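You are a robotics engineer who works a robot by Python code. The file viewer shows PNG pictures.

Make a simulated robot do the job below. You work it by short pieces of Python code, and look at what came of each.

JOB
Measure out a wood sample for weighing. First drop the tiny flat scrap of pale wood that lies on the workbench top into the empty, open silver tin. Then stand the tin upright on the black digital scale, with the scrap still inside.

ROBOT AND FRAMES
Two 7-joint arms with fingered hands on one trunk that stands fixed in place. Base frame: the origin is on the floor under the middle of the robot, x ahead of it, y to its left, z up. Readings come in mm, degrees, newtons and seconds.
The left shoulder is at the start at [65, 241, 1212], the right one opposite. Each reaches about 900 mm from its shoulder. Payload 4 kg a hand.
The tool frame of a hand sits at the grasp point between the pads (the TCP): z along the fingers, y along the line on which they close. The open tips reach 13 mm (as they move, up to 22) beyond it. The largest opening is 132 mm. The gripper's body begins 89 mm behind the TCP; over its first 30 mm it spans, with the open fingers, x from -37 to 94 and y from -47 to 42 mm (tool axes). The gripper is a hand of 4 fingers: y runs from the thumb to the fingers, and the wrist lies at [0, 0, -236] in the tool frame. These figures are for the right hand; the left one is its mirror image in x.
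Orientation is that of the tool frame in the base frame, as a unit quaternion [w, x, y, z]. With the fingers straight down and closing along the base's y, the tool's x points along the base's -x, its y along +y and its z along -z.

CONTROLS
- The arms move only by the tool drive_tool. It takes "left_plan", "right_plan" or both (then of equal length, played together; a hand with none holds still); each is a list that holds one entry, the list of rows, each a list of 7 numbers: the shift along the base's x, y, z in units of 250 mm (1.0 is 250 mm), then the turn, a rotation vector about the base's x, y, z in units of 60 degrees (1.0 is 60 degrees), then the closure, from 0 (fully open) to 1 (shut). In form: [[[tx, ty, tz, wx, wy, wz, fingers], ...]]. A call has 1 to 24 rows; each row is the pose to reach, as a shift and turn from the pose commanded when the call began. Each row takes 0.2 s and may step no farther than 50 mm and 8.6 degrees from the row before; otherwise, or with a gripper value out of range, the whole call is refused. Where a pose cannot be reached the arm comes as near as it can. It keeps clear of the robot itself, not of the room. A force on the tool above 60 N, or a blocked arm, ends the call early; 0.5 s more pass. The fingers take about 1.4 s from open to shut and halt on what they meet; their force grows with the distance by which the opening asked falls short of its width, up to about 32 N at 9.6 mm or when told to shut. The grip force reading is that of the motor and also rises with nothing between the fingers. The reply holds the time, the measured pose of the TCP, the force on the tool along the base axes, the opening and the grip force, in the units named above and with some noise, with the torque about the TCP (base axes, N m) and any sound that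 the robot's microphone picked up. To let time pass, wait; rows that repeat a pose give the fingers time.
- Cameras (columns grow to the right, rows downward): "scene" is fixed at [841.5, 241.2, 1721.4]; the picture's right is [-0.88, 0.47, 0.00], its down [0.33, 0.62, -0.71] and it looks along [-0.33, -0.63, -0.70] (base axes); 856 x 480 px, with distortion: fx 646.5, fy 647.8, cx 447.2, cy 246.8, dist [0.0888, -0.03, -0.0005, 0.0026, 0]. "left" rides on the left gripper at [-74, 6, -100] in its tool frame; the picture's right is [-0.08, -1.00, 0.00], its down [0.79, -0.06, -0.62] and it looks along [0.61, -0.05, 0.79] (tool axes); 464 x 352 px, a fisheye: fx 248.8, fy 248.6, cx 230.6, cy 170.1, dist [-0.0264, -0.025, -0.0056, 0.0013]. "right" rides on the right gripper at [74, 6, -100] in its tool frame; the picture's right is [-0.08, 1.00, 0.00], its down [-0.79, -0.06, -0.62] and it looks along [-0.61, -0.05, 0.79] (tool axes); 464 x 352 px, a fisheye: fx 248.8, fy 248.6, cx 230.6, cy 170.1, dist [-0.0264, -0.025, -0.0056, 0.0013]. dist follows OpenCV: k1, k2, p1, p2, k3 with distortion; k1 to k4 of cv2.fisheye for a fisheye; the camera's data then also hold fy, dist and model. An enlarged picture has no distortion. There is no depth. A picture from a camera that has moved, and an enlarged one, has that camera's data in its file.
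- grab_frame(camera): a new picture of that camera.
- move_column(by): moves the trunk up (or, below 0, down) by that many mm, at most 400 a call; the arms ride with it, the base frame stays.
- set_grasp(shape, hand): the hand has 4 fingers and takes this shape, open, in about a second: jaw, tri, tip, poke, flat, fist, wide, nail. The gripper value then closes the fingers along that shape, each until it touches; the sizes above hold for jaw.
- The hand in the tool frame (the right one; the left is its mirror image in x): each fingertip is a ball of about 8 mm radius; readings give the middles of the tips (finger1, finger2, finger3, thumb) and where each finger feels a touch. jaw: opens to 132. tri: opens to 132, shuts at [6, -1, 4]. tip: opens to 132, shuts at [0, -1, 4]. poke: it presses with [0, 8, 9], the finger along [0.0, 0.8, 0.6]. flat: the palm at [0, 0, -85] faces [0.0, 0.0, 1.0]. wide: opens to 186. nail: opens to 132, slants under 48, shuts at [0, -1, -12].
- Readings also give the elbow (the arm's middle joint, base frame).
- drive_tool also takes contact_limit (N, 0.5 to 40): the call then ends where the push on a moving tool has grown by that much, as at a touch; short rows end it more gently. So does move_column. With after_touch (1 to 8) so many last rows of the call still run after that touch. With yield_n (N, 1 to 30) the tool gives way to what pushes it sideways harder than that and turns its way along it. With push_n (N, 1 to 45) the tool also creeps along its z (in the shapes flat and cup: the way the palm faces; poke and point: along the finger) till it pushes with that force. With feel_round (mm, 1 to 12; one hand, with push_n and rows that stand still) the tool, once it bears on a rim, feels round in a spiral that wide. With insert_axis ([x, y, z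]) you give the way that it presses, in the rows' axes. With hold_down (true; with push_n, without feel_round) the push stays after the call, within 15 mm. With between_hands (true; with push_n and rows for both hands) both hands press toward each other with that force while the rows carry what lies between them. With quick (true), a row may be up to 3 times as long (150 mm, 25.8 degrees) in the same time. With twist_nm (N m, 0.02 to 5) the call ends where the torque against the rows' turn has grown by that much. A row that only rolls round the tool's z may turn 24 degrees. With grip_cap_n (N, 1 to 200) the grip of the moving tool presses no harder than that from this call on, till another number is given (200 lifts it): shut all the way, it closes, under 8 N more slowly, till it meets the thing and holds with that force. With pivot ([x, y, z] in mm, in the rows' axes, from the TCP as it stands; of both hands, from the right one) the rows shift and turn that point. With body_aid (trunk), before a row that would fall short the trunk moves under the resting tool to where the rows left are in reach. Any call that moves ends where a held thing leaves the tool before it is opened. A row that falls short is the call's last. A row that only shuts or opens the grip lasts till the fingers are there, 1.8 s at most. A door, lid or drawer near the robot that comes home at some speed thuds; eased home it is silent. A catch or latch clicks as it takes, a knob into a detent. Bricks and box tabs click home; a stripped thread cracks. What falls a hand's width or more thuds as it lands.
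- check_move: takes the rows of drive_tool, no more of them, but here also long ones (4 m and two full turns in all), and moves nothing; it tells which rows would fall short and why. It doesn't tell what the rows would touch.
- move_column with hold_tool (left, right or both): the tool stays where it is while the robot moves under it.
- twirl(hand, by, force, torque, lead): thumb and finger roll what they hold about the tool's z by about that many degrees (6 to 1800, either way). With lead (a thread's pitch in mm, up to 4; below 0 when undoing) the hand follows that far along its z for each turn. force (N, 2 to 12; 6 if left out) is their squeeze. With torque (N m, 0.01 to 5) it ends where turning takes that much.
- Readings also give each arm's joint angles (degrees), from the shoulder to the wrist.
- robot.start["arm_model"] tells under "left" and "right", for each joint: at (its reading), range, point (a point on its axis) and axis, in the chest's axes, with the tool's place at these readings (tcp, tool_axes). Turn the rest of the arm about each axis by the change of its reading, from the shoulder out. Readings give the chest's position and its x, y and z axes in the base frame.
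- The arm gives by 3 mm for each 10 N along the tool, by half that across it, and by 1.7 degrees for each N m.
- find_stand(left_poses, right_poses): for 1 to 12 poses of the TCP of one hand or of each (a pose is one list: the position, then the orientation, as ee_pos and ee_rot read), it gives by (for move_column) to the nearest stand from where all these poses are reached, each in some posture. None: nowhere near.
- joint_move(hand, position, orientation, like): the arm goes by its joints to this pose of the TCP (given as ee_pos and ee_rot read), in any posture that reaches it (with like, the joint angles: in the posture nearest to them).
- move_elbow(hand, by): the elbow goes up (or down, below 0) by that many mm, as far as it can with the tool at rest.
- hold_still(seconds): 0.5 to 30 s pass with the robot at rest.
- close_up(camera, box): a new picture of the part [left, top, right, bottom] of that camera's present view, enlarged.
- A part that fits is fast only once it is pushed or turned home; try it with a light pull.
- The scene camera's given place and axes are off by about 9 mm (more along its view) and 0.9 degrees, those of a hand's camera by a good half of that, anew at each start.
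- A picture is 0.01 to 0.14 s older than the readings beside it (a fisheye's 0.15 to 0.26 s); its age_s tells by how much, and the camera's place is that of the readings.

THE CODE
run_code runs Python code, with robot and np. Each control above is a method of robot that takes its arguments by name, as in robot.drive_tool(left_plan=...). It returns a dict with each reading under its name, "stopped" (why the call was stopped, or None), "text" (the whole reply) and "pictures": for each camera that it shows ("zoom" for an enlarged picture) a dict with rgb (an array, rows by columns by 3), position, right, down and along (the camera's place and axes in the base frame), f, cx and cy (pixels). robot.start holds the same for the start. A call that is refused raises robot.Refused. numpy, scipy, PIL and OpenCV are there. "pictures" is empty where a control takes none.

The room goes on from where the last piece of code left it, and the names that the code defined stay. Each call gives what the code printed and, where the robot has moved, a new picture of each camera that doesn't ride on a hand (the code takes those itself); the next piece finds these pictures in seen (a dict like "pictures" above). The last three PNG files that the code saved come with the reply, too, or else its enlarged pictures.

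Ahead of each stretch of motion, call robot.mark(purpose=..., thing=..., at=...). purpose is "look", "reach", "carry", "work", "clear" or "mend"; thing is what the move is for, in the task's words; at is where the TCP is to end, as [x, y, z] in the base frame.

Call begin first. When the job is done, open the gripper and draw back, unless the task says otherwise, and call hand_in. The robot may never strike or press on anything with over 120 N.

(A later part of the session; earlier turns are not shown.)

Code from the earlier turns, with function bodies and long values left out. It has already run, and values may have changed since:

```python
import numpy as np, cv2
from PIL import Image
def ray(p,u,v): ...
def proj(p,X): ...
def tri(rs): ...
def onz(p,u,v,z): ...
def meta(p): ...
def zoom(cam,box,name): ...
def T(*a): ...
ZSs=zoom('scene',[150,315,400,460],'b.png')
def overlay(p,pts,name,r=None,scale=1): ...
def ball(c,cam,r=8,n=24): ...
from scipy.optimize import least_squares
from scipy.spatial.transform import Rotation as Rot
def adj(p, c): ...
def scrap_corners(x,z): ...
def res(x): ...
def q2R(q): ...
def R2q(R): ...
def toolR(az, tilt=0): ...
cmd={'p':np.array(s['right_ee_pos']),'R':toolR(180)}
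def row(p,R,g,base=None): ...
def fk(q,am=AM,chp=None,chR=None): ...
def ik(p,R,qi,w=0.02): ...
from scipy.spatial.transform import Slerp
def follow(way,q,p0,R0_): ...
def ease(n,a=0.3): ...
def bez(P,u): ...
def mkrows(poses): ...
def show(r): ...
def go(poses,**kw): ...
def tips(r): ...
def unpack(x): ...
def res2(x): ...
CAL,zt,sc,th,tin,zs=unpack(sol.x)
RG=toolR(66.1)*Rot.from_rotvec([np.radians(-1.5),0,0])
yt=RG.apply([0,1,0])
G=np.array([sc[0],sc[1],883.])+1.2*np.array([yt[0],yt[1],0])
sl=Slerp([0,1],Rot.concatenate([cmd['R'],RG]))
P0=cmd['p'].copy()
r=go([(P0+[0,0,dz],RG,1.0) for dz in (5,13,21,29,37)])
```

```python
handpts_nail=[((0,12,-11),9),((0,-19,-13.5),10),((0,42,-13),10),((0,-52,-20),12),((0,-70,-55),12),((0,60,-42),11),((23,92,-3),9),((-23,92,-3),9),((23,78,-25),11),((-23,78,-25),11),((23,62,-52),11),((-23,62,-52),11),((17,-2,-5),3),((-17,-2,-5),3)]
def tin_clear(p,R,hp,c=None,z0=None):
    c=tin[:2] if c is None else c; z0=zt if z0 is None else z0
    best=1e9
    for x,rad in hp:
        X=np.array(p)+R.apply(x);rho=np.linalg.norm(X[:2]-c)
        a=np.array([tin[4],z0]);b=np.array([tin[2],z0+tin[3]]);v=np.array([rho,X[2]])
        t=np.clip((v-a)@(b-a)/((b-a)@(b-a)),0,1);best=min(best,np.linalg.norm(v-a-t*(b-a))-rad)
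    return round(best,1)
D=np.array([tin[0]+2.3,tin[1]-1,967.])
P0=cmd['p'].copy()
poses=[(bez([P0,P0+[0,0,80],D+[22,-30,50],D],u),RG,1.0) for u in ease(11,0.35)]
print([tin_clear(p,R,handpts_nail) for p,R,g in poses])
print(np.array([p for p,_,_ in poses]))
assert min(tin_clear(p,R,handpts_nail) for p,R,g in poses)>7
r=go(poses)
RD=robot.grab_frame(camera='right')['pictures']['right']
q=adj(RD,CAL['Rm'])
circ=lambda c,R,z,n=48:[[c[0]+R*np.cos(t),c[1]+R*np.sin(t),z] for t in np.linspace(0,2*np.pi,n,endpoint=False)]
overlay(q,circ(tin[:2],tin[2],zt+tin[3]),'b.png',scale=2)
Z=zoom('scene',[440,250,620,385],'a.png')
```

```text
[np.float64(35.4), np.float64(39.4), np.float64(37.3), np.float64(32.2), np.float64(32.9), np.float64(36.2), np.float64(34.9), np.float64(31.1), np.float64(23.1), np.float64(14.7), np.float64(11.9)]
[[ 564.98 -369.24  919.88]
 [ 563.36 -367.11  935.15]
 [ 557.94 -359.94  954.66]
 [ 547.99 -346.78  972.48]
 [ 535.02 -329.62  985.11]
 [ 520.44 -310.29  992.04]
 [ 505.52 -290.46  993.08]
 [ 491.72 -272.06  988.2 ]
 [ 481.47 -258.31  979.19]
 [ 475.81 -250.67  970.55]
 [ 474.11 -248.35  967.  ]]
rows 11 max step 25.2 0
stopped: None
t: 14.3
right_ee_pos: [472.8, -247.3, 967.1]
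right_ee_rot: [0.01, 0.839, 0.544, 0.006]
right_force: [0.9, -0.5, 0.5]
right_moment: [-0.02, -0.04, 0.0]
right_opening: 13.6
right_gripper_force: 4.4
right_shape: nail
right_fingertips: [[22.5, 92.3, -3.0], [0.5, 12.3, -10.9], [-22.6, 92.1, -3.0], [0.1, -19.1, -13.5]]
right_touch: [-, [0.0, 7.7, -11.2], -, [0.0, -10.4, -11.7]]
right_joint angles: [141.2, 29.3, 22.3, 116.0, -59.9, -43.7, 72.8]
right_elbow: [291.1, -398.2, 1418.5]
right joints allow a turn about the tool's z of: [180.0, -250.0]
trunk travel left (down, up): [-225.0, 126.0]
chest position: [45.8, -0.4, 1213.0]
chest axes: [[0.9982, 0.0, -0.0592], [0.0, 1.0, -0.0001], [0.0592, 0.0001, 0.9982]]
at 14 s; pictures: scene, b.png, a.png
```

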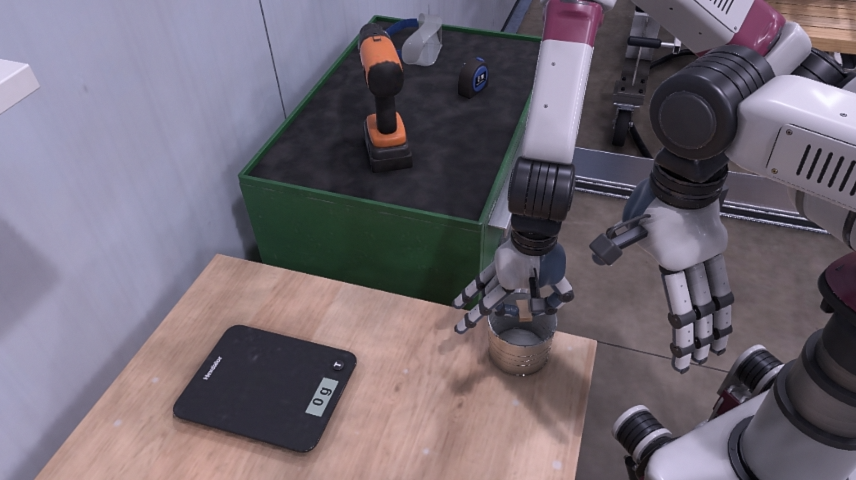

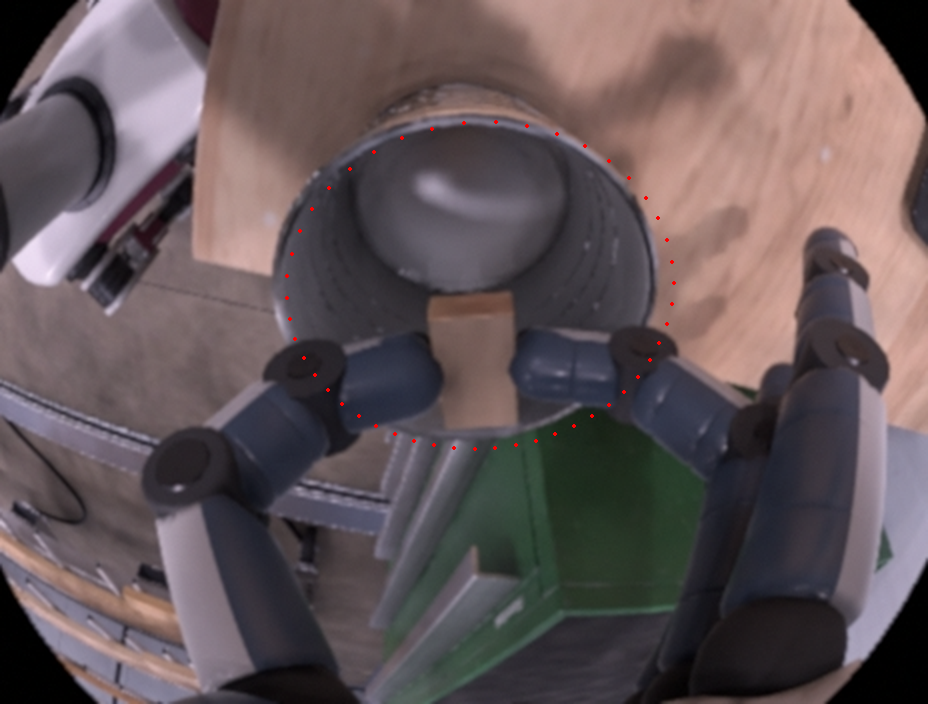

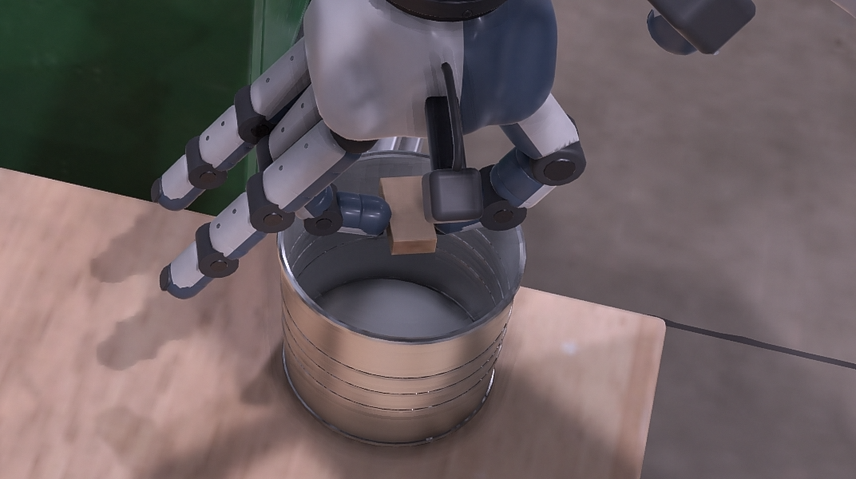

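```python
robot.mark(purpose='clear',thing='scrap of pale wood',at=[float(v) for v in cmd['p']])
r=go([(cmd['p'],RG,0.72)]*2)
RD=robot.grab_frame(camera='right')['pictures']['right']
Image.fromarray(RD['rgb']).resize((928,704),Image.LANCZOS).save('b.png')
ZD=zoom('right',[125,30,345,235],'c.png')
Z=zoom('scene',[440,250,620,385],'a.png')
```

```text
rows 2 max step 0 0
stopped: None
t: 16.0
right_ee_pos: [473.1, -247.5, 967.6]
right_ee_rot: [0.01, 0.839, 0.544, 0.007]
right_force: [0.0, 0.2, 1.1]
right_mean force: [0.04, -0.06, -0.09]
right_moment: [0.0, -0.02, -0.01]
right_opening: 36.9
right_gripper_force: 0.1
right_shape: nail
right_fingertips: [[22.9, 98.2, -9.6], [0.4, 26.7, -10.0], [-23.2, 99.5, -9.4], [0.0, -28.3, -12.9]]
right_joint angles: [141.2, 29.4, 22.3, 115.9, -59.9, -43.8, 72.7]
right_elbow: [290.7, -399.3, 1419.8]
right joints allow a turn about the tool's z of: [180.0, -250.0]
trunk travel left (down, up): [-225.0, 126.0]
chest position: [45.7, -0.5, 1213.0]
chest axes: [[0.9983, 0.0, -0.0591], [0.0, 1.0, 0.0], [0.0591, 0.0, 0.9983]]
at 16 s; pictures: scene, b.png, c.png, a.png
```

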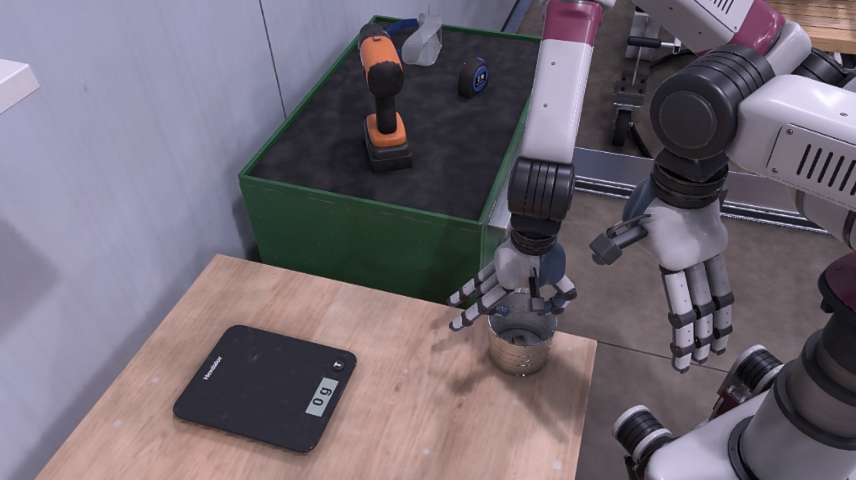

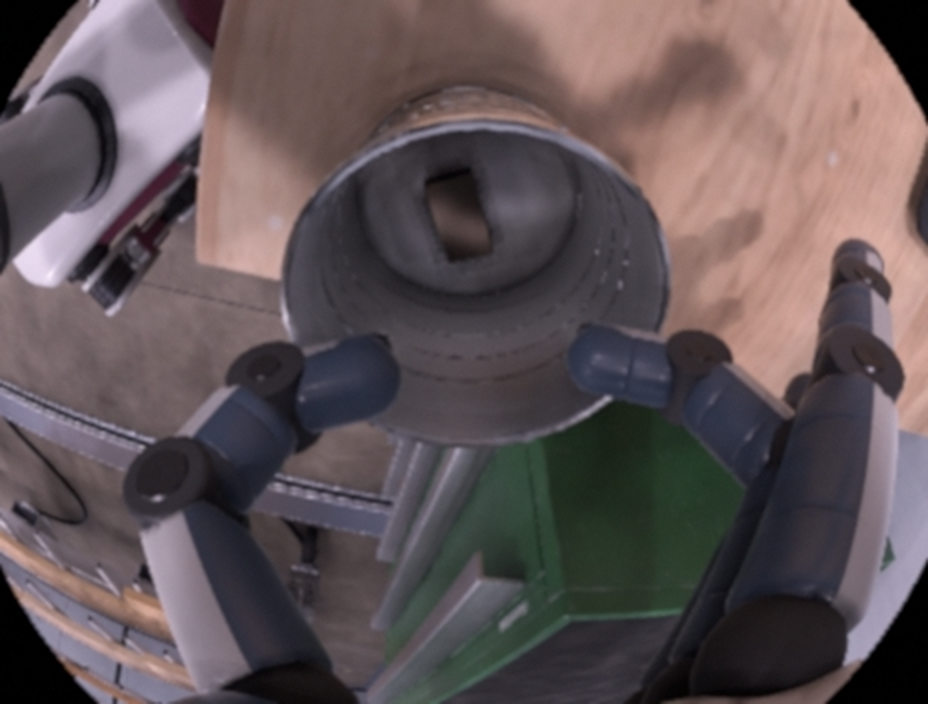

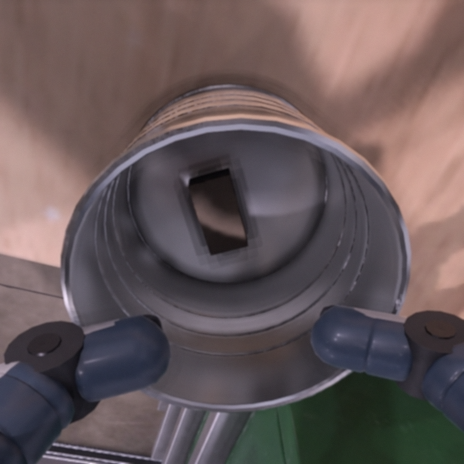

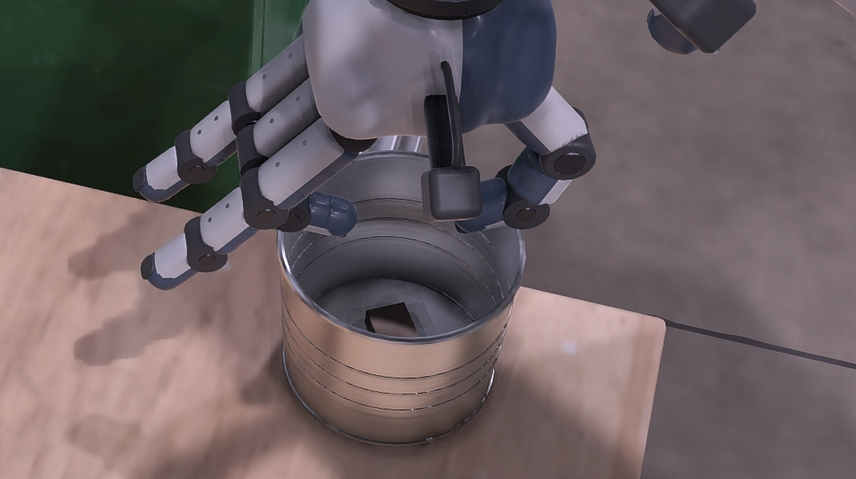

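```python
# refine tin centre with the close view
q=adj(ZD,CAL['Rm'])
pts=np.array([onz(q,u,v,zt+tin[3])[:2] for u,v in [(60,275),(76,210),(130,150),(230,119),(320,135),(385,185),(411,262),(400,312),(320,391),(240,412),(170,402),(66,305)]])
f=least_squares(lambda x:np.linalg.norm(pts-x[:2],axis=1)-x[2],tin[:3]);print(f.x,f.fun)
TC=(f.x[:2]+tin[:2])/2;print(TC)
AZ,TL=48,45
RT=toolR(AZ,TL);zt_=RT.apply([0,0,1]);yt=RT.apply([0,1,0])
GT=np.array([TC[0],TC[1],927.])+0.5*yt-3*np.array([np.cos(np.radians(AZ)),np.sin(np.radians(AZ)),0])
PRE=GT-72*zt_
def handpts(g,spare=True):
    o=132*(1-g);y=o/2+8.5;z=np.interp(o,[36,60,132],[-10,5,5])
    hp=[((0,y,z),9),((0,-y-1,z),10)]
    k=np.interp(o,[36,132],[0,1])
    for sgn in(1,-1):
        hp+=[((0,sgn*(55+k*20),-14-k*6),11),((0,sgn*(65+k*5),-50),12)]
    for x in(23,-23):
        hp+=[((x,99,-9.5),9),((x,82,-28),11),((x,64,-52),11)] if spare else [((x,y,z),9),((x,75,-20),11),((x,70,-50),12)]
    hp+=[((x,y_,-95),10) for x in(-30,0,30) for y_ in(-35,0,35)]
    return hp
P0=cmd['p'].copy();sl=Slerp([0,1],Rot.concatenate([cmd['R'],RT]))
us=ease(10,0.35)
poses=[(bez([P0,P0+[-3,-3,32],PRE+[8,8,22],PRE],u),sl(u),float(np.interp(k,[1,8],[0.72,0]))) for k,u in enumerate(us)]
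print([float(tin_clear(p,R,handpts(g))) for p,R,g in poses]);print(np.array([p for p,_,_ in poses]))
print([float(tin_clear(PRE+(GT-PRE)*u,RT,handpts(0,False))) for u in np.linspace(0,1,8)])
rows=mkrows(poses)
q=adj(ZSs,CAL['S'])
SCL=np.array([onz(q,*a,zs)[:2] for a in [(285,22),(705,128),(545,462),(82,325)]]);SC=SCL.mean(0);print(SCL,SC)
w2=[(GT,RT),(GT+[0,0,50],RT),([650,-305,990],toolR(28,TL)),([SC[0],SC[1],975],toolR(5,TL)),([SC[0],SC[1],945],toolR(5,TL))]
print(robot.check_move(right_plan=[rows+[row(p,R,0) for p,R in w2]])['text'])
follow([(p,R) for p,R,g in poses]+w2,np.array(r['right_joint angles']),cmd['p'],cmd['R'])
```

```text
[ 471.29 -246.82   51.78] [ 0.34  0.02  0.17 -0.21 -0.3  -0.14  0.18  0.29 -0.05  0.17 -0.53  0.05]
[ 471.55 -247.09]
[10.9, 17.4, 18.4, 13.9, 15.8, 19.2, 23.3, 27.3, 32.0, 31.7]
[[ 473.78 -248.68  969.76]
 [ 472.24 -250.25  976.63]
 [ 468.64 -253.94  984.37]
 [ 463.2  -259.52  990.04]
 [ 456.85 -266.04  992.71]
 [ 450.23 -272.83  992.46]
 [ 444.   -279.22  989.43]
 [ 439.22 -284.08  984.46]
 [ 436.61 -286.72  979.8 ]
 [ 435.85 -287.49  977.91]]
[31.7, 26.1, 21.2, 16.7, 14.5, 14.7, 13.6, 12.9]
rows 10 max step 9.6 6.5
[[ 847.32 -500.49]
 [ 693.71 -347.36]
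 [ 814.05 -225.06]
 [ 966.62 -378.  ]] [ 830.43 -362.73]
every row is in reach
right fingertips at the last pose, as now bent (base frame): [[849.0, -460.0, 967.0], [825.0, -390.0, 951.0], [816.0, -463.0, 934.0], [819.0, -335.0, 953.0]]
[ 473.78 -248.68  969.76] [142.  30.  22. 116. -60. -43.  73.] 0.0 0.0 worst 0.0 elbow [ 286. -404. 1420.] wrist [ 465. -251. 1206.]
[ 472.24 -250.25  976.63] [144.  33.  21. 118. -61. -41.  73.] 0.0 0.0 worst 0.0 elbow [ 272. -421. 1421.] wrist [ 456. -265. 1212.]
[ 468.64 -253.94  984.37] [147.  38.  19. 121. -62. -37.  74.] 0.0 0.0 worst 0.0 elbow [ 251. -445. 1418.] wrist [ 440. -287. 1217.]
[ 463.2  -259.52  990.04] [151.  44.  15. 124. -64. -33.  74.] 0.0 0.0 worst 0.0 elbow [ 226. -472. 1412.] wrist [ 420. -312. 1216.]
[ 456.85 -266.04  992.71] [155.  49.  11. 127. -67. -29.  74.] 0.0 0.0 worst 0.0 elbow [ 200. -497. 1400.] wrist [ 399. -337. 1211.]
[ 450.23 -272.83  992.46] [160.  55.   5. 130. -70. -25.  74.] 0.0 0.0 worst 0.0 elbow [ 173. -520. 1383.] wrist [ 378. -360. 1200.]
[ 444.   -279.22  989.43] [165.  60.  -3. 132. -72. -21.  73.] 0.0 0.0 worst 0.0 elbow [ 147. -540. 1363.] wrist [ 357. -382. 1184.]
[ 439.22 -284.08  984.46] [170.  64. -11. 133. -72. -16.  69.] 0.0 0.0 worst 0.0 elbow [ 127. -552. 1346.] wrist [ 339. -398. 1166.]
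[ 436.61 -286.72  979.8 ] [170.  62. -16. 133. -53.  -7.  50.] 0.1 0.0 worst 0.1 elbow [ 129. -547. 1357.] wrist [ 328. -408. 1151.]
[ 435.85 -287.49  977.91] [170.  62. -18. 133. -39.  -5.  35.] 0.1 0.0 worst 0.1 elbow [ 129. -548. 1356.] wrist [ 324. -412. 1145.]
[ 469.91 -249.65  927.  ] [141.  57.   4. 128. -38.   6.  36.] 0.0 0.0 worst 0.0 elbow [ 214. -527. 1333.] wrist [ 358. -374. 1094.]
[ 469.91 -249.65  977.  ] [154.  55.  -1. 131. -35.   1.  39.] 0.0 0.0 worst 0.0 elbow [ 188. -522. 1369.] wrist [ 358. -374. 1144.]
[ 650. -305.  990.] [136.  42.  15. 102. -23.  -2.  51.] 0.0 0.0 worst 0.0 elbow [ 276. -467. 1365.] wrist [ 502. -383. 1157.]
[ 830.43 -362.73  975.  ] [111.  22.  16.  53.  -9. -14.  69.] 0.0 0.0 worst 0.0 elbow [ 380. -359. 1285.] wrist [ 664. -377. 1142.]
[ 830.43 -362.73  945.  ] [107.  22.  18.  51.  -9. -13.  67.] 0.0 0.0 worst 0.0 elbow [ 384. -359. 1263.] wrist [ 664. -377. 1112.]
at 16 s; pictures: scene
```

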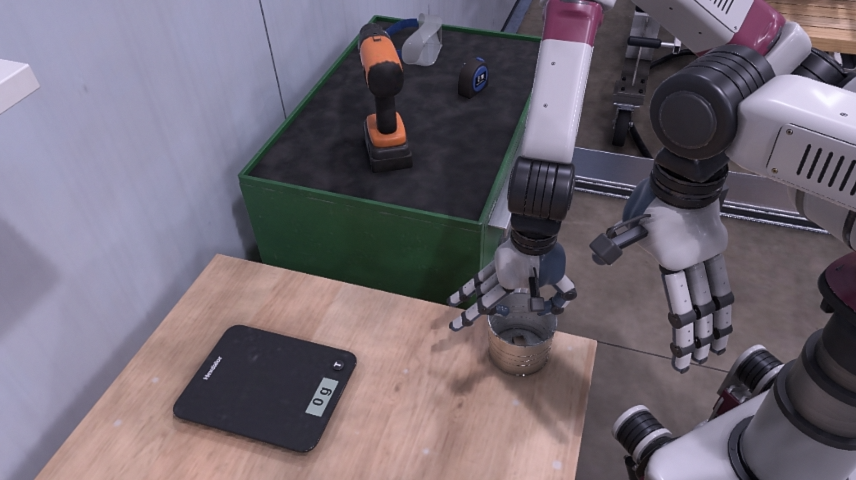

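```python
robot.mark(purpose='reach',thing='silver tin',at=[float(v) for v in GT])
r=go(poses)
r=robot.set_grasp(shape='jaw',hand='right');show(r)
RP=robot.grab_frame(camera='right')['pictures']['right']
overlay(adj(RP,CAL['Rm']),circ(TC,tin[2],zt+tin[3]),'b.png',scale=2)
Z=zoom('scene',[440,200,680,385],'a.png')
print(cmd['p'],R2q(cmd['R']))
```

```text
rows 10 max step 9.6 6.5
stopped: None
t: 18.6
right_ee_pos: [435.3, -288.6, 975.8]
right_ee_rot: [-0.156, 0.844, 0.375, 0.351]
right_force: [0.5, 0.0, 1.0]
right_moment: [0.01, 0.03, 0.01]
right_opening: 131.1
right_gripper_force: 0.0
right_shape: nail
right_fingertips: [[22.9, 98.2, -9.6], [-0.3, 74.5, 6.1], [-23.2, 99.5, -9.4], [-0.1, -75.0, 3.3]]
right_joint angles: [170.3, 61.6, -18.2, 133.6, -36.2, -5.1, 32.3]
right_elbow: [127.1, -545.0, 1354.9]
right joints allow a turn about the tool's z of: [250.0, -210.0]
trunk travel left (down, up): [-225.0, 126.0]
chest position: [45.3, 0.5, 1212.1]
chest axes: [[0.9982, 0.0, -0.0601], [0.0, 1.0, 0.0], [0.0601, 0.0, 0.9982]]
stopped: None
t: 19.5
right_ee_pos: [435.4, -288.4, 975.5]
right_ee_rot: [-0.156, 0.844, 0.375, 0.351]
right_force: [-0.3, -0.5, 0.3]
right_moment: [0.0, 0.01, 0.02]
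right_opening: 131.0
right_gripper_force: 0.1
right_shape: jaw
right_fingertips: [[23.6, 75.5, 5.3], [-0.3, 74.5, 6.1], [-23.3, 75.1, 4.8], [0.1, -76.6, 3.1]]
right_joint angles: [170.3, 61.6, -18.2, 133.6, -36.2, -5.1, 32.4]
right_elbow: [127.1, -545.0, 1354.9]
trunk travel left (down, up): [-225.0, 126.0]
chest position: [45.6, 0.5, 1212.1]
chest axes: [[0.9982, 0.0, -0.0604], [0.0, 1.0, 0.0], [0.0604, 0.0, 0.9982]]
[ 435.85 -287.49  977.91] [-0.15565137464090167, 0.8440059503346558, 0.3757756596600804, 0.34959871135220727]
at 20 s; pictures: scene, b.png, a.png
```

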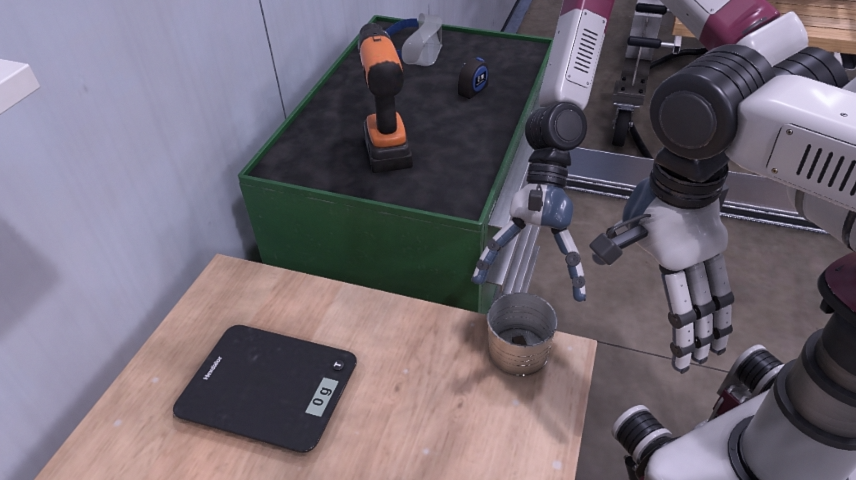

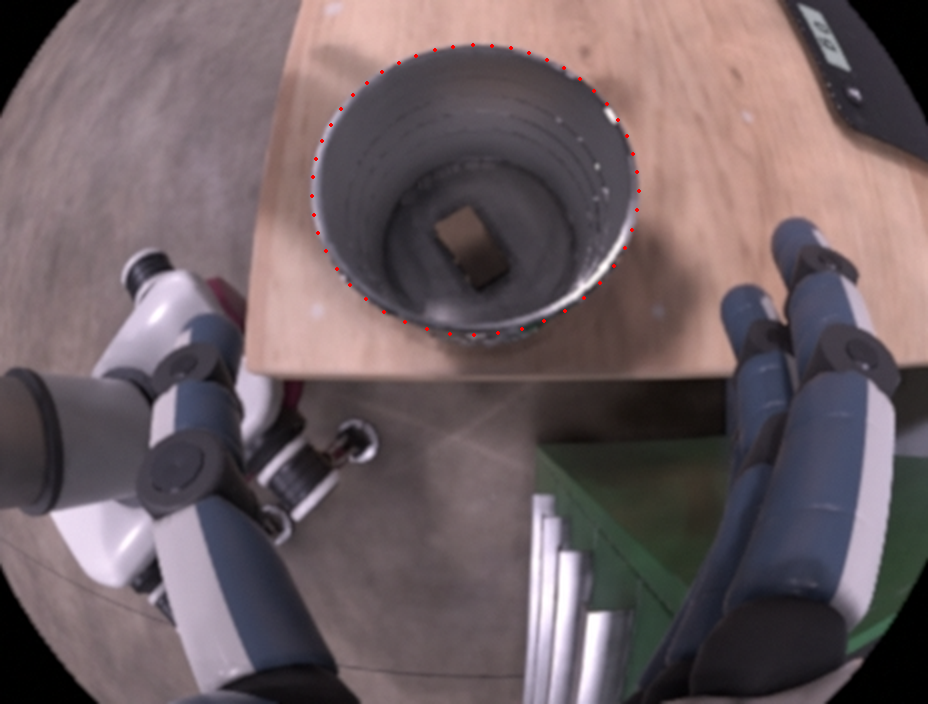

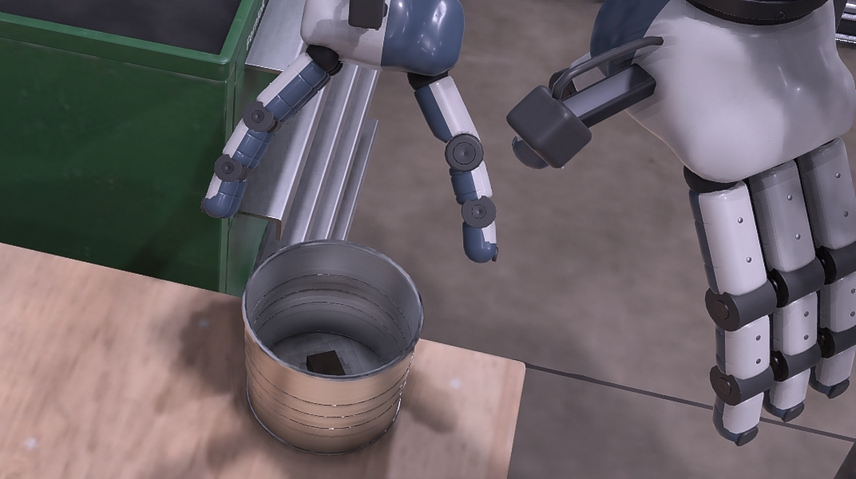

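```python
GT[2]=929.
P0=cmd['p'].copy()
r=go([(P0+(GT-P0)*u,RT,0.0) for u in ease(7,0.4)])
ok=r['stopped'] is None and np.linalg.norm(np.array(r['right_ee_pos'])-GT)<5 and 'right_touch' not in r
print('ok',ok)
if ok:
    r=go([(cmd['p'],RT,1.0)],grip_cap_n=12)
RP=robot.grab_frame(camera='right')['pictures']['right']
overlay(adj(RP,CAL['Rm']),circ(TC,tin[2],zt+tin[3]),'b.png',scale=2)
Z=zoom('scene',[430,240,630,385],'a.png')
```

```text
rows 7 max step 14.2 0
stopped: None
t: 21.2
right_ee_pos: [471.5, -251.2, 927.6]
right_ee_rot: [-0.156, 0.844, 0.376, 0.35]
right_force: [-0.4, 0.2, 0.2]
right_moment: [0.01, -0.03, 0.0]
right_opening: 131.0
right_gripper_force: 0.1
right_shape: jaw
right_fingertips: [[23.1, 73.9, 5.1], [-0.3, 74.5, 6.1], [-23.0, 74.1, 4.2], [0.1, -76.6, 3.1]]
right_joint angles: [142.1, 57.3, 3.4, 128.5, -34.7, 5.3, 33.5]
right_elbow: [210.5, -528.1, 1332.4]
right joints allow a turn about the tool's z of: [260.0, -270.0]
trunk travel left (down, up): [-225.0, 126.0]
chest position: [45.7, 0.6, 1212.1]
chest axes: [[0.9982, 0.0, -0.0605], [0.0, 1.0, -0.0001], [0.0605, 0.0001, 0.9982]]
ok True
rows 1 max step 0 0
stopped: None
t: 23.5
right_ee_pos: [471.2, -251.5, 927.7]
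right_ee_rot: [-0.155, 0.844, 0.376, 0.35]
right_force: [0.1, -0.2, -0.2]
right_mean force: [0.04, -0.17, 0.02]
right_moment: [0.03, -0.06, 0.01]
right_opening: 86.0
right_gripper_force: 8.1
right_shape: jaw
right_fingertips: [[22.0, 51.2, 5.2], [0.4, 49.5, 5.2], [-22.5, 47.0, 5.2], [0.4, -60.2, 3.6]]
right_touch: [-, [-0.5, 43.0, 5.3], -, [0.1, -49.8, -17.6]]
right_joint angles: [142.2, 57.3, 3.3, 128.5, -34.7, 5.3, 33.5]
right_elbow: [211.0, -529.1, 1332.3]
right joints allow a turn about the tool's z of: [260.0, -270.0]
trunk travel left (down, up): [-225.0, 126.0]
chest position: [45.7, 0.5, 1212.1]
chest axes: [[0.9982, 0.0, -0.0605], [0.0, 1.0, 0.0], [0.0605, 0.0, 0.9982]]
at 24 s; pictures: scene, b.png, a.png
```

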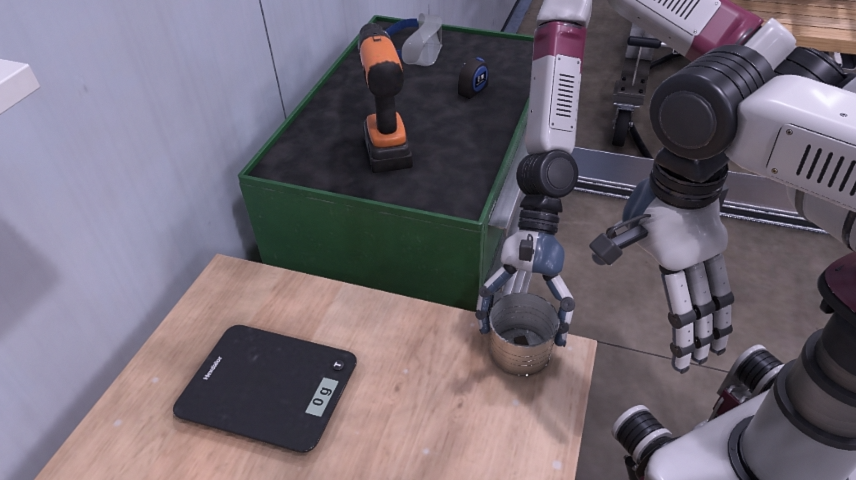

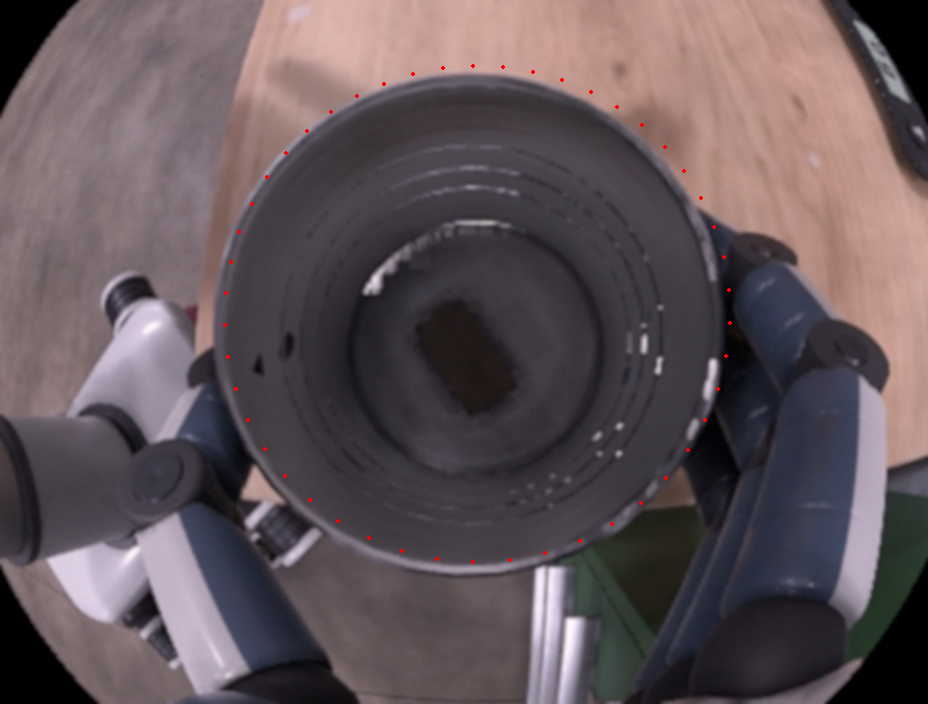

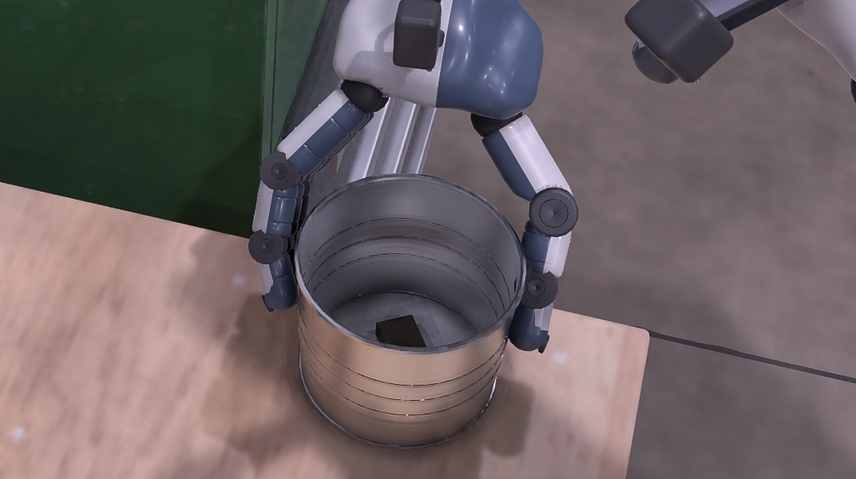

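```python
r=robot.hold_still(seconds=0.5);show(r)
RP2=robot.grab_frame(camera='right')['pictures']['right']
overlay(adj(RP2,CAL['Rm']),circ(TC,tin[2],zt+tin[3]),'b.png',scale=2)
Z=zoom('scene',[465,280,585,380],'a.png')
```

```text
stopped: None
t: 24.0
right_ee_pos: [471.1, -251.4, 927.7]
right_ee_rot: [-0.155, 0.844, 0.376, 0.35]
right_force: [-0.1, -0.5, -0.2]
right_mean force: [-0.47, -0.02, 0.16]
right_moment: [0.01, 0.01, 0.0]
right_opening: 84.0
right_gripper_force: 11.8
right_shape: jaw
right_fingertips: [[23.7, 50.0, 5.1], [0.4, 49.5, 5.2], [-22.5, 47.0, 5.2], [0.3, -55.6, 3.2]]
right_touch: [[21.8, 44.0, 3.3], [-0.9, 45.2, 4.7], [-21.5, 40.9, 5.4], [0.7, -49.2, 3.0]]
right_joint angles: [142.2, 57.3, 3.3, 128.6, -34.7, 5.4, 33.5]
right_elbow: [214.1, -528.2, 1331.7]
trunk travel left (down, up): [-225.0, 126.0]
chest position: [45.6, 0.5, 1212.1]
chest axes: [[0.9982, 0.0, -0.0604], [0.0, 1.0, 0.0], [0.0604, 0.0, 0.9982]]
at 24 s; pictures: scene, b.png, a.png
```

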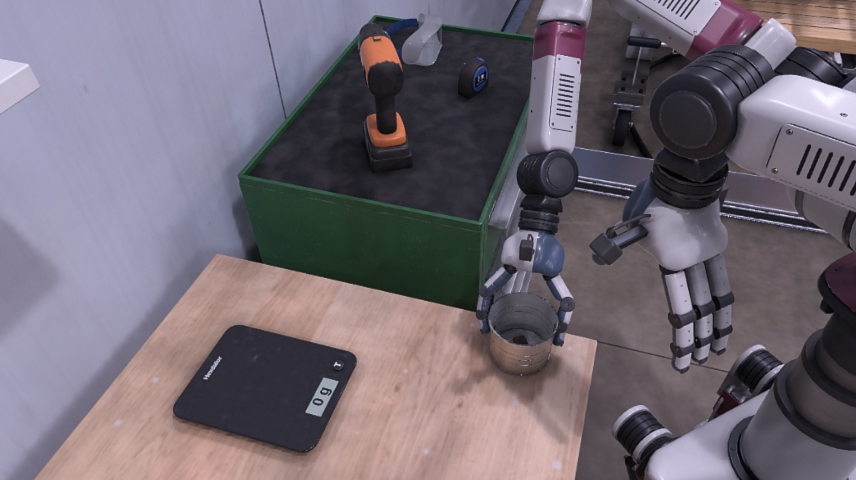

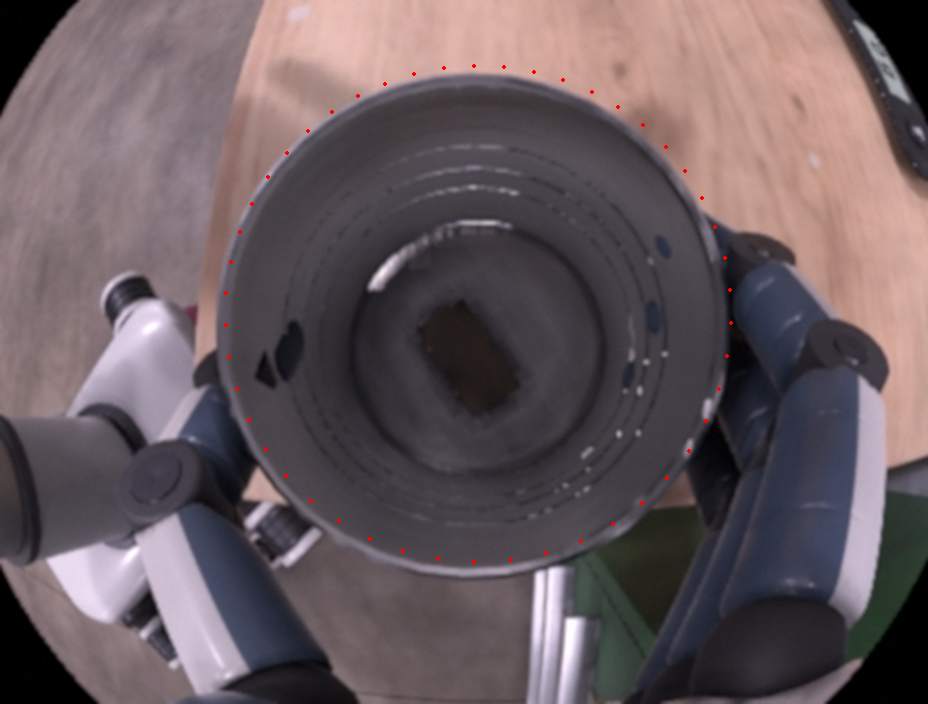

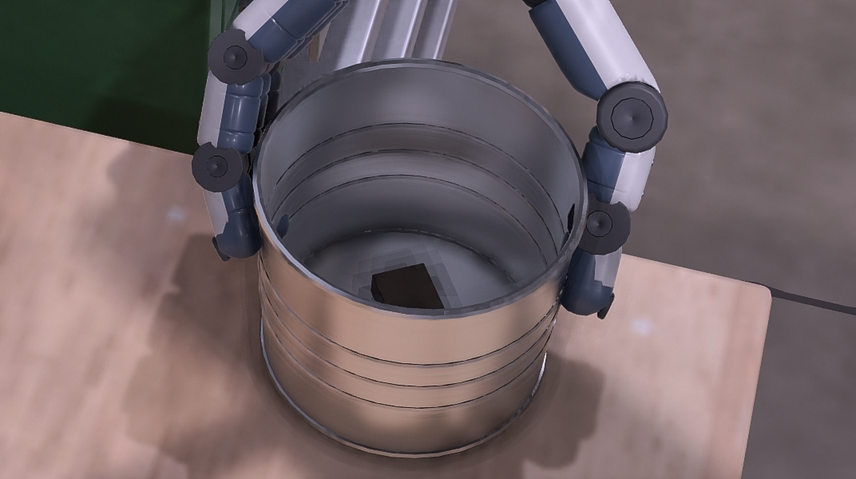

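```python
q=adj(RP2,CAL['Rm'])
pts=np.array([onz(q,(u+.5)/2-.5,(v+.5)/2-.5,zt+tin[3])[:2] for u,v in [(218,325),(262,180),(360,97),(475,72),(600,102),(690,190),(728,320),(690,468),(590,553),(470,578),(345,545),(255,460)]])
f=least_squares(lambda x:np.linalg.norm(pts-x[:2],axis=1)-x[2],tin[:3]);print(f.x,f.fun)
pm=np.array(r['right_ee_pos']);off=np.r_[f.x[:2]-pm[:2],0];print(off)
hbot=pm[2]-zt
AZ2=5
TS=SC+6*np.array([.707,-.707])
off2=Rot.from_euler('z',AZ2-AZ,degrees=True).apply(off)
PL=np.r_[TS-off2[:2],zs+hbot];print(PL)
E=PL+[0,0,16]
P0=cmd['p'].copy()
us=ease(19,0.3)
B=[P0,P0+[0,0,85],E+[-15,5,55],E]
def yaw(p): return AZ+(AZ2-AZ)*np.clip(np.linalg.norm(p[:2]-P0[:2])/np.linalg.norm(E[:2]-P0[:2]),0,1)
poses=[(bez(B,u),toolR(yaw(bez(B,u)),TL),1.0) for u in us]
print(np.array([p for p,_,_ in poses]))
rows=mkrows(poses)
c=robot.check_move(right_plan=[rows+[row(PL-[0,0,5],toolR(AZ2,TL),1)]]);print(c['text'])
if 'every row is in reach' in c['text']:
    robot.mark(purpose='carry',thing='silver tin',at=[float(v) for v in PL])
    r=go(poses)
    RP3=robot.grab_frame(camera='right')['pictures']['right']
    Image.fromarray(RP3['rgb']).resize((928,704),Image.LANCZOS).save('b.png')
    Z=zoom('scene',[140,260,440,460],'a.png')
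```

```text
[ 468.87 -248.09   52.27] [-0.41  0.32  0.28 -0.2   0.38 -0.44 -0.68  0.79  0.35 -0.24 -0.14 -0.01]
[-2.23  3.31  0.  ]
[ 834.04 -370.91  946.67]
[[ 470.   -249.68  931.33]
 [ 471.25 -250.1   937.9 ]
 [ 476.09 -251.71  947.59]
 [ 487.07 -255.36  958.83]
 [ 505.48 -261.49  970.01]
 [ 530.52 -269.83  979.79]
 [ 560.23 -279.73  987.57]
 [ 593.28 -290.73  993.34]
 [ 628.4  -302.43  997.15]
 [ 664.36 -314.4   999.04]
 [ 699.89 -326.23  999.04]
 [ 733.75 -337.51  997.21]
 [ 764.69 -347.81  993.57]
 [ 791.35 -356.69  988.21]
 [ 811.67 -363.46  981.56]
 [ 824.6  -367.77  974.57]
 [ 831.14 -369.94  968.4 ]
 [ 833.55 -370.75  964.17]
 [ 834.04 -370.91  962.67]]
rows 19 max step 37.9 4.2
every row is in reach
right fingertips at the last pose, as now bent (base frame): [[858.0, -419.0, 954.0], [842.0, -420.0, 937.0], [825.0, -418.0, 921.0], [831.0, -314.0, 939.0]]
rows 19 max step 37.9 4.2
stopped: None
t: 28.2
right_ee_pos: [833.4, -371.7, 961.6]
right_ee_rot: [-0.019, 0.923, 0.041, 0.383]
right_force: [0.2, 0.5, -0.8]
right_moment: [-0.05, -0.03, -0.02]
right_opening: 83.3
right_gripper_force: 12.0
right_shape: jaw
right_fingertips: [[23.7, 50.0, 5.1], [0.4, 49.5, 5.2], [-22.5, 47.0, 5.2], [0.3, -55.6, 3.2]]
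right_touch: [[22.5, 43.1, 2.7], [-0.2, 44.9, 4.1], [-21.2, 40.8, 6.1], [1.0, -48.8, 3.2]]
right_joint angles: [109.4, 21.5, 15.6, 50.1, -1.2, -14.7, 61.6]
right_elbow: [384.0, -360.3, 1271.3]
right joints allow a turn about the tool's z of: [150.0, -270.0]
trunk travel left (down, up): [-225.0, 126.0]
chest position: [45.8, 0.5, 1212.1]
chest axes: [[0.9982, 0.0, -0.0606], [0.0, 1.0, 0.0], [0.0606, 0.0, 0.9982]]
at 28 s; pictures: scene, b.png, a.png
```

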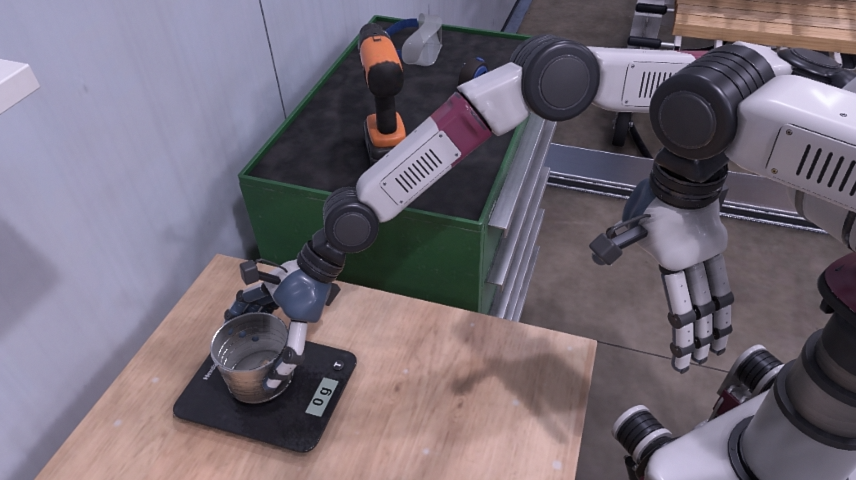

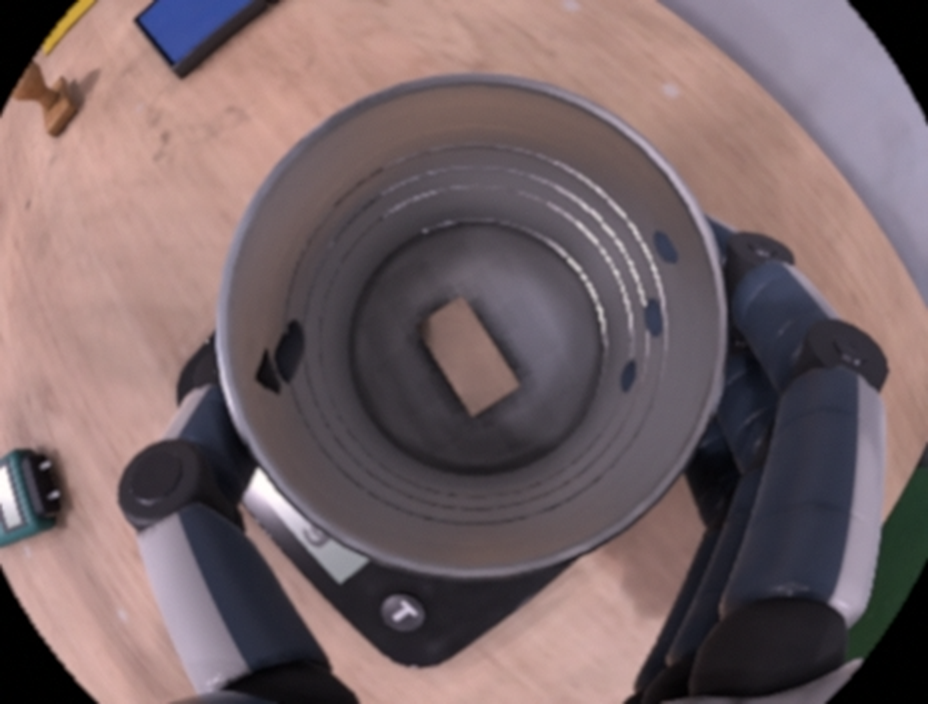

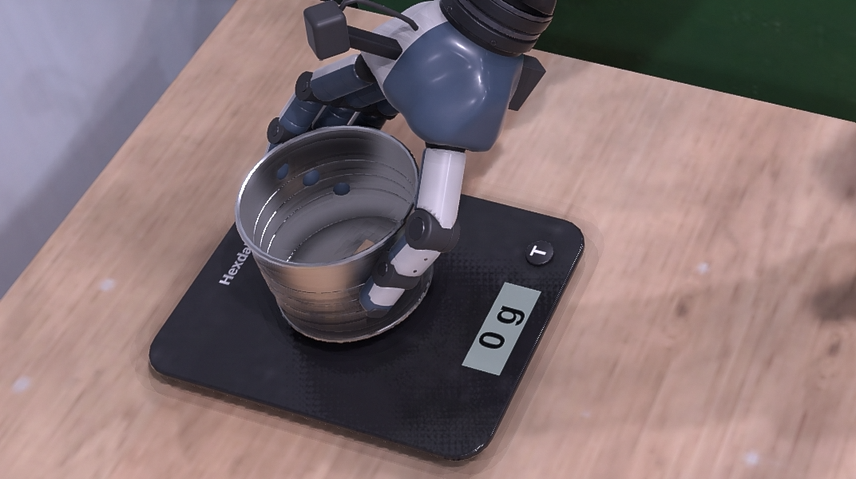

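```python
RS=cmd['R'];P0=cmd['p'].copy()
r=go([(P0-[0,0,dz],RS,1.0) for dz in (4,8,11,13,15,17,19,21)],contact_limit=2.0)
Z=zoom('scene',[160,280,400,460],'a.png')
```

```text
rows 8 max step 4.0 0
stopped: stopped in row 8 (right hand): the force on the tool changed by as much as was asked; the commanded pose now lies on the row's line, as far along as the tool got
t: 30.3
right_ee_pos: [835.1, -370.3, 946.7]
right_ee_rot: [-0.017, 0.923, 0.04, 0.383]
right_force: [0.3, 0.7, 1.5]
right_moment: [-0.05, 0.04, 0.02]
right_opening: 83.3
right_gripper_force: 12.0
right_shape: jaw
right_fingertips: [[23.0, 48.9, 4.9], [0.4, 49.5, 5.2], [-22.5, 47.0, 5.2], [0.3, -55.6, 3.2]]
right_touch: [[22.0, 44.3, 3.4], [-0.4, 45.4, 3.9], [-21.2, 41.8, 5.5], [0.7, -48.7, 2.8]]
right_joint angles: [107.2, 21.3, 16.5, 48.6, -0.9, -14.1, 60.9]
right_elbow: [385.6, -358.5, 1261.0]
right joints allow a turn about the tool's z of: [150.0, -270.0]
trunk travel left (down, up): [-224.0, 127.0]
chest position: [45.5, 0.6, 1212.1]
chest axes: [[0.9982, 0.0, -0.0603], [0.0, 1.0, -0.0001], [0.0603, 0.0001, 0.9982]]
stopped in row 8 (right hand): the force on the tool changed by as much as was asked; the commanded pose now lies on the row's line, as far along as the tool got
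at 30 s; pictures: scene, a.png
```

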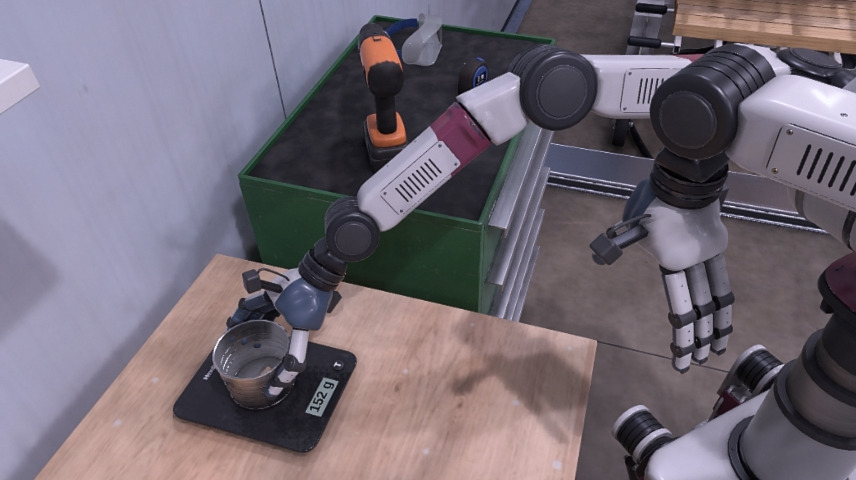

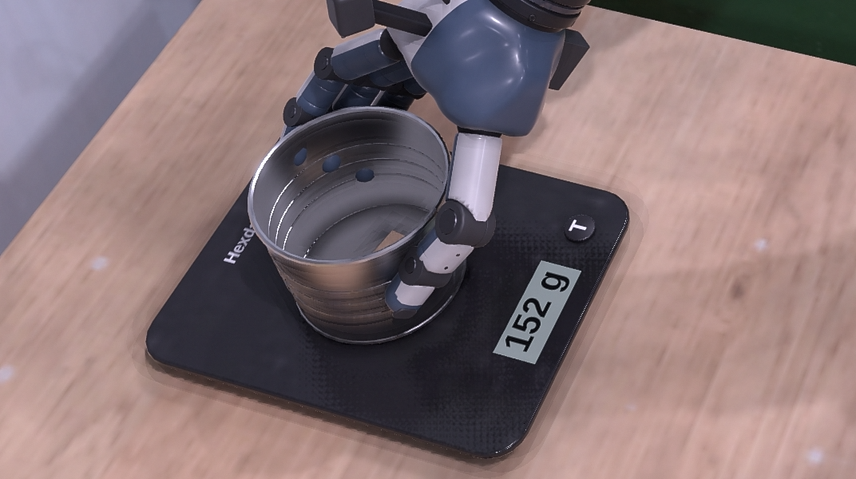

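```python
P0=cmd['p'].copy();zz=RS.apply([0,0,1])
END=P0-170*zz
robot.mark(purpose='clear',thing='silver tin',at=[float(v) for v in END])
r=go([(P0,RS,0.0)])
if r['right_opening']>126 and 'right_touch' not in r:
    r=go([(P0+(END-P0)*u,RS,0.0) for u in ease(9,0.4)])
RP4=robot.grab_frame(camera='right')['pictures']['right']
Image.fromarray(RP4['rgb']).resize((928,704),Image.LANCZOS).save('b.png')
Z=zoom('scene',[160,280,400,460],'a.png')
```

```text
rows 1 max step 0 0
stopped: None
t: 31.8
right_ee_pos: [835.1, -370.4, 946.7]
right_ee_rot: [-0.018, 0.923, 0.04, 0.383]
right_force: [-0.1, 0.6, 0.1]
right_mean force: [0.14, -0.03, 0.08]
right_moment: [0.01, 0.01, 0.02]
right_opening: 130.4
right_gripper_force: 0.1
right_shape: jaw
right_fingertips: [[22.7, 74.4, 5.5], [-0.5, 75.0, 5.4], [-22.3, 73.6, 4.5], [0.4, -75.6, 2.9]]
right_joint angles: [107.2, 21.4, 16.6, 48.7, -0.9, -14.0, 60.8]
right_elbow: [386.8, -359.3, 1258.0]
right joints allow a turn about the tool's z of: [150.0, -270.0]
trunk travel left (down, up): [-224.0, 127.0]
chest position: [45.6, 0.5, 1212.1]
chest axes: [[0.9982, 0.0, -0.0604], [0.0, 1.0, 0.0], [0.0604, 0.0, 0.9982]]
rows 9 max step 26.6 0
stopped: None
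t: 34.0
right_ee_pos: [711.7, -381.5, 1066.7]
right_ee_rot: [-0.018, 0.922, 0.039, 0.384]
right_force: [0.2, 0.1, 0.0]
right_moment: [-0.03, -0.02, 0.05]
right_opening: 130.7
right_gripper_force: 0.1
right_shape: jaw
right_fingertips: [[22.7, 74.4, 5.5], [-0.1, 73.6, 5.9], [-22.3, 73.6, 4.5], [-0.1, -76.6, 3.0]]
right_joint angles: [142.4, 26.7, 1.7, 91.3, -1.2, -3.8, 61.2]
right_elbow: [287.7, -392.9, 1422.5]
right joints allow a turn about the tool's z of: [180.0, -300.0]
trunk travel left (down, up): [-224.0, 127.0]
chest position: [45.4, 0.6, 1212.1]
chest axes: [[0.9982, 0.0, -0.0603], [0.0, 1.0, -0.0001], [0.0603, 0.0001, 0.9982]]
at 34 s; pictures: scene, b.png, a.png
```

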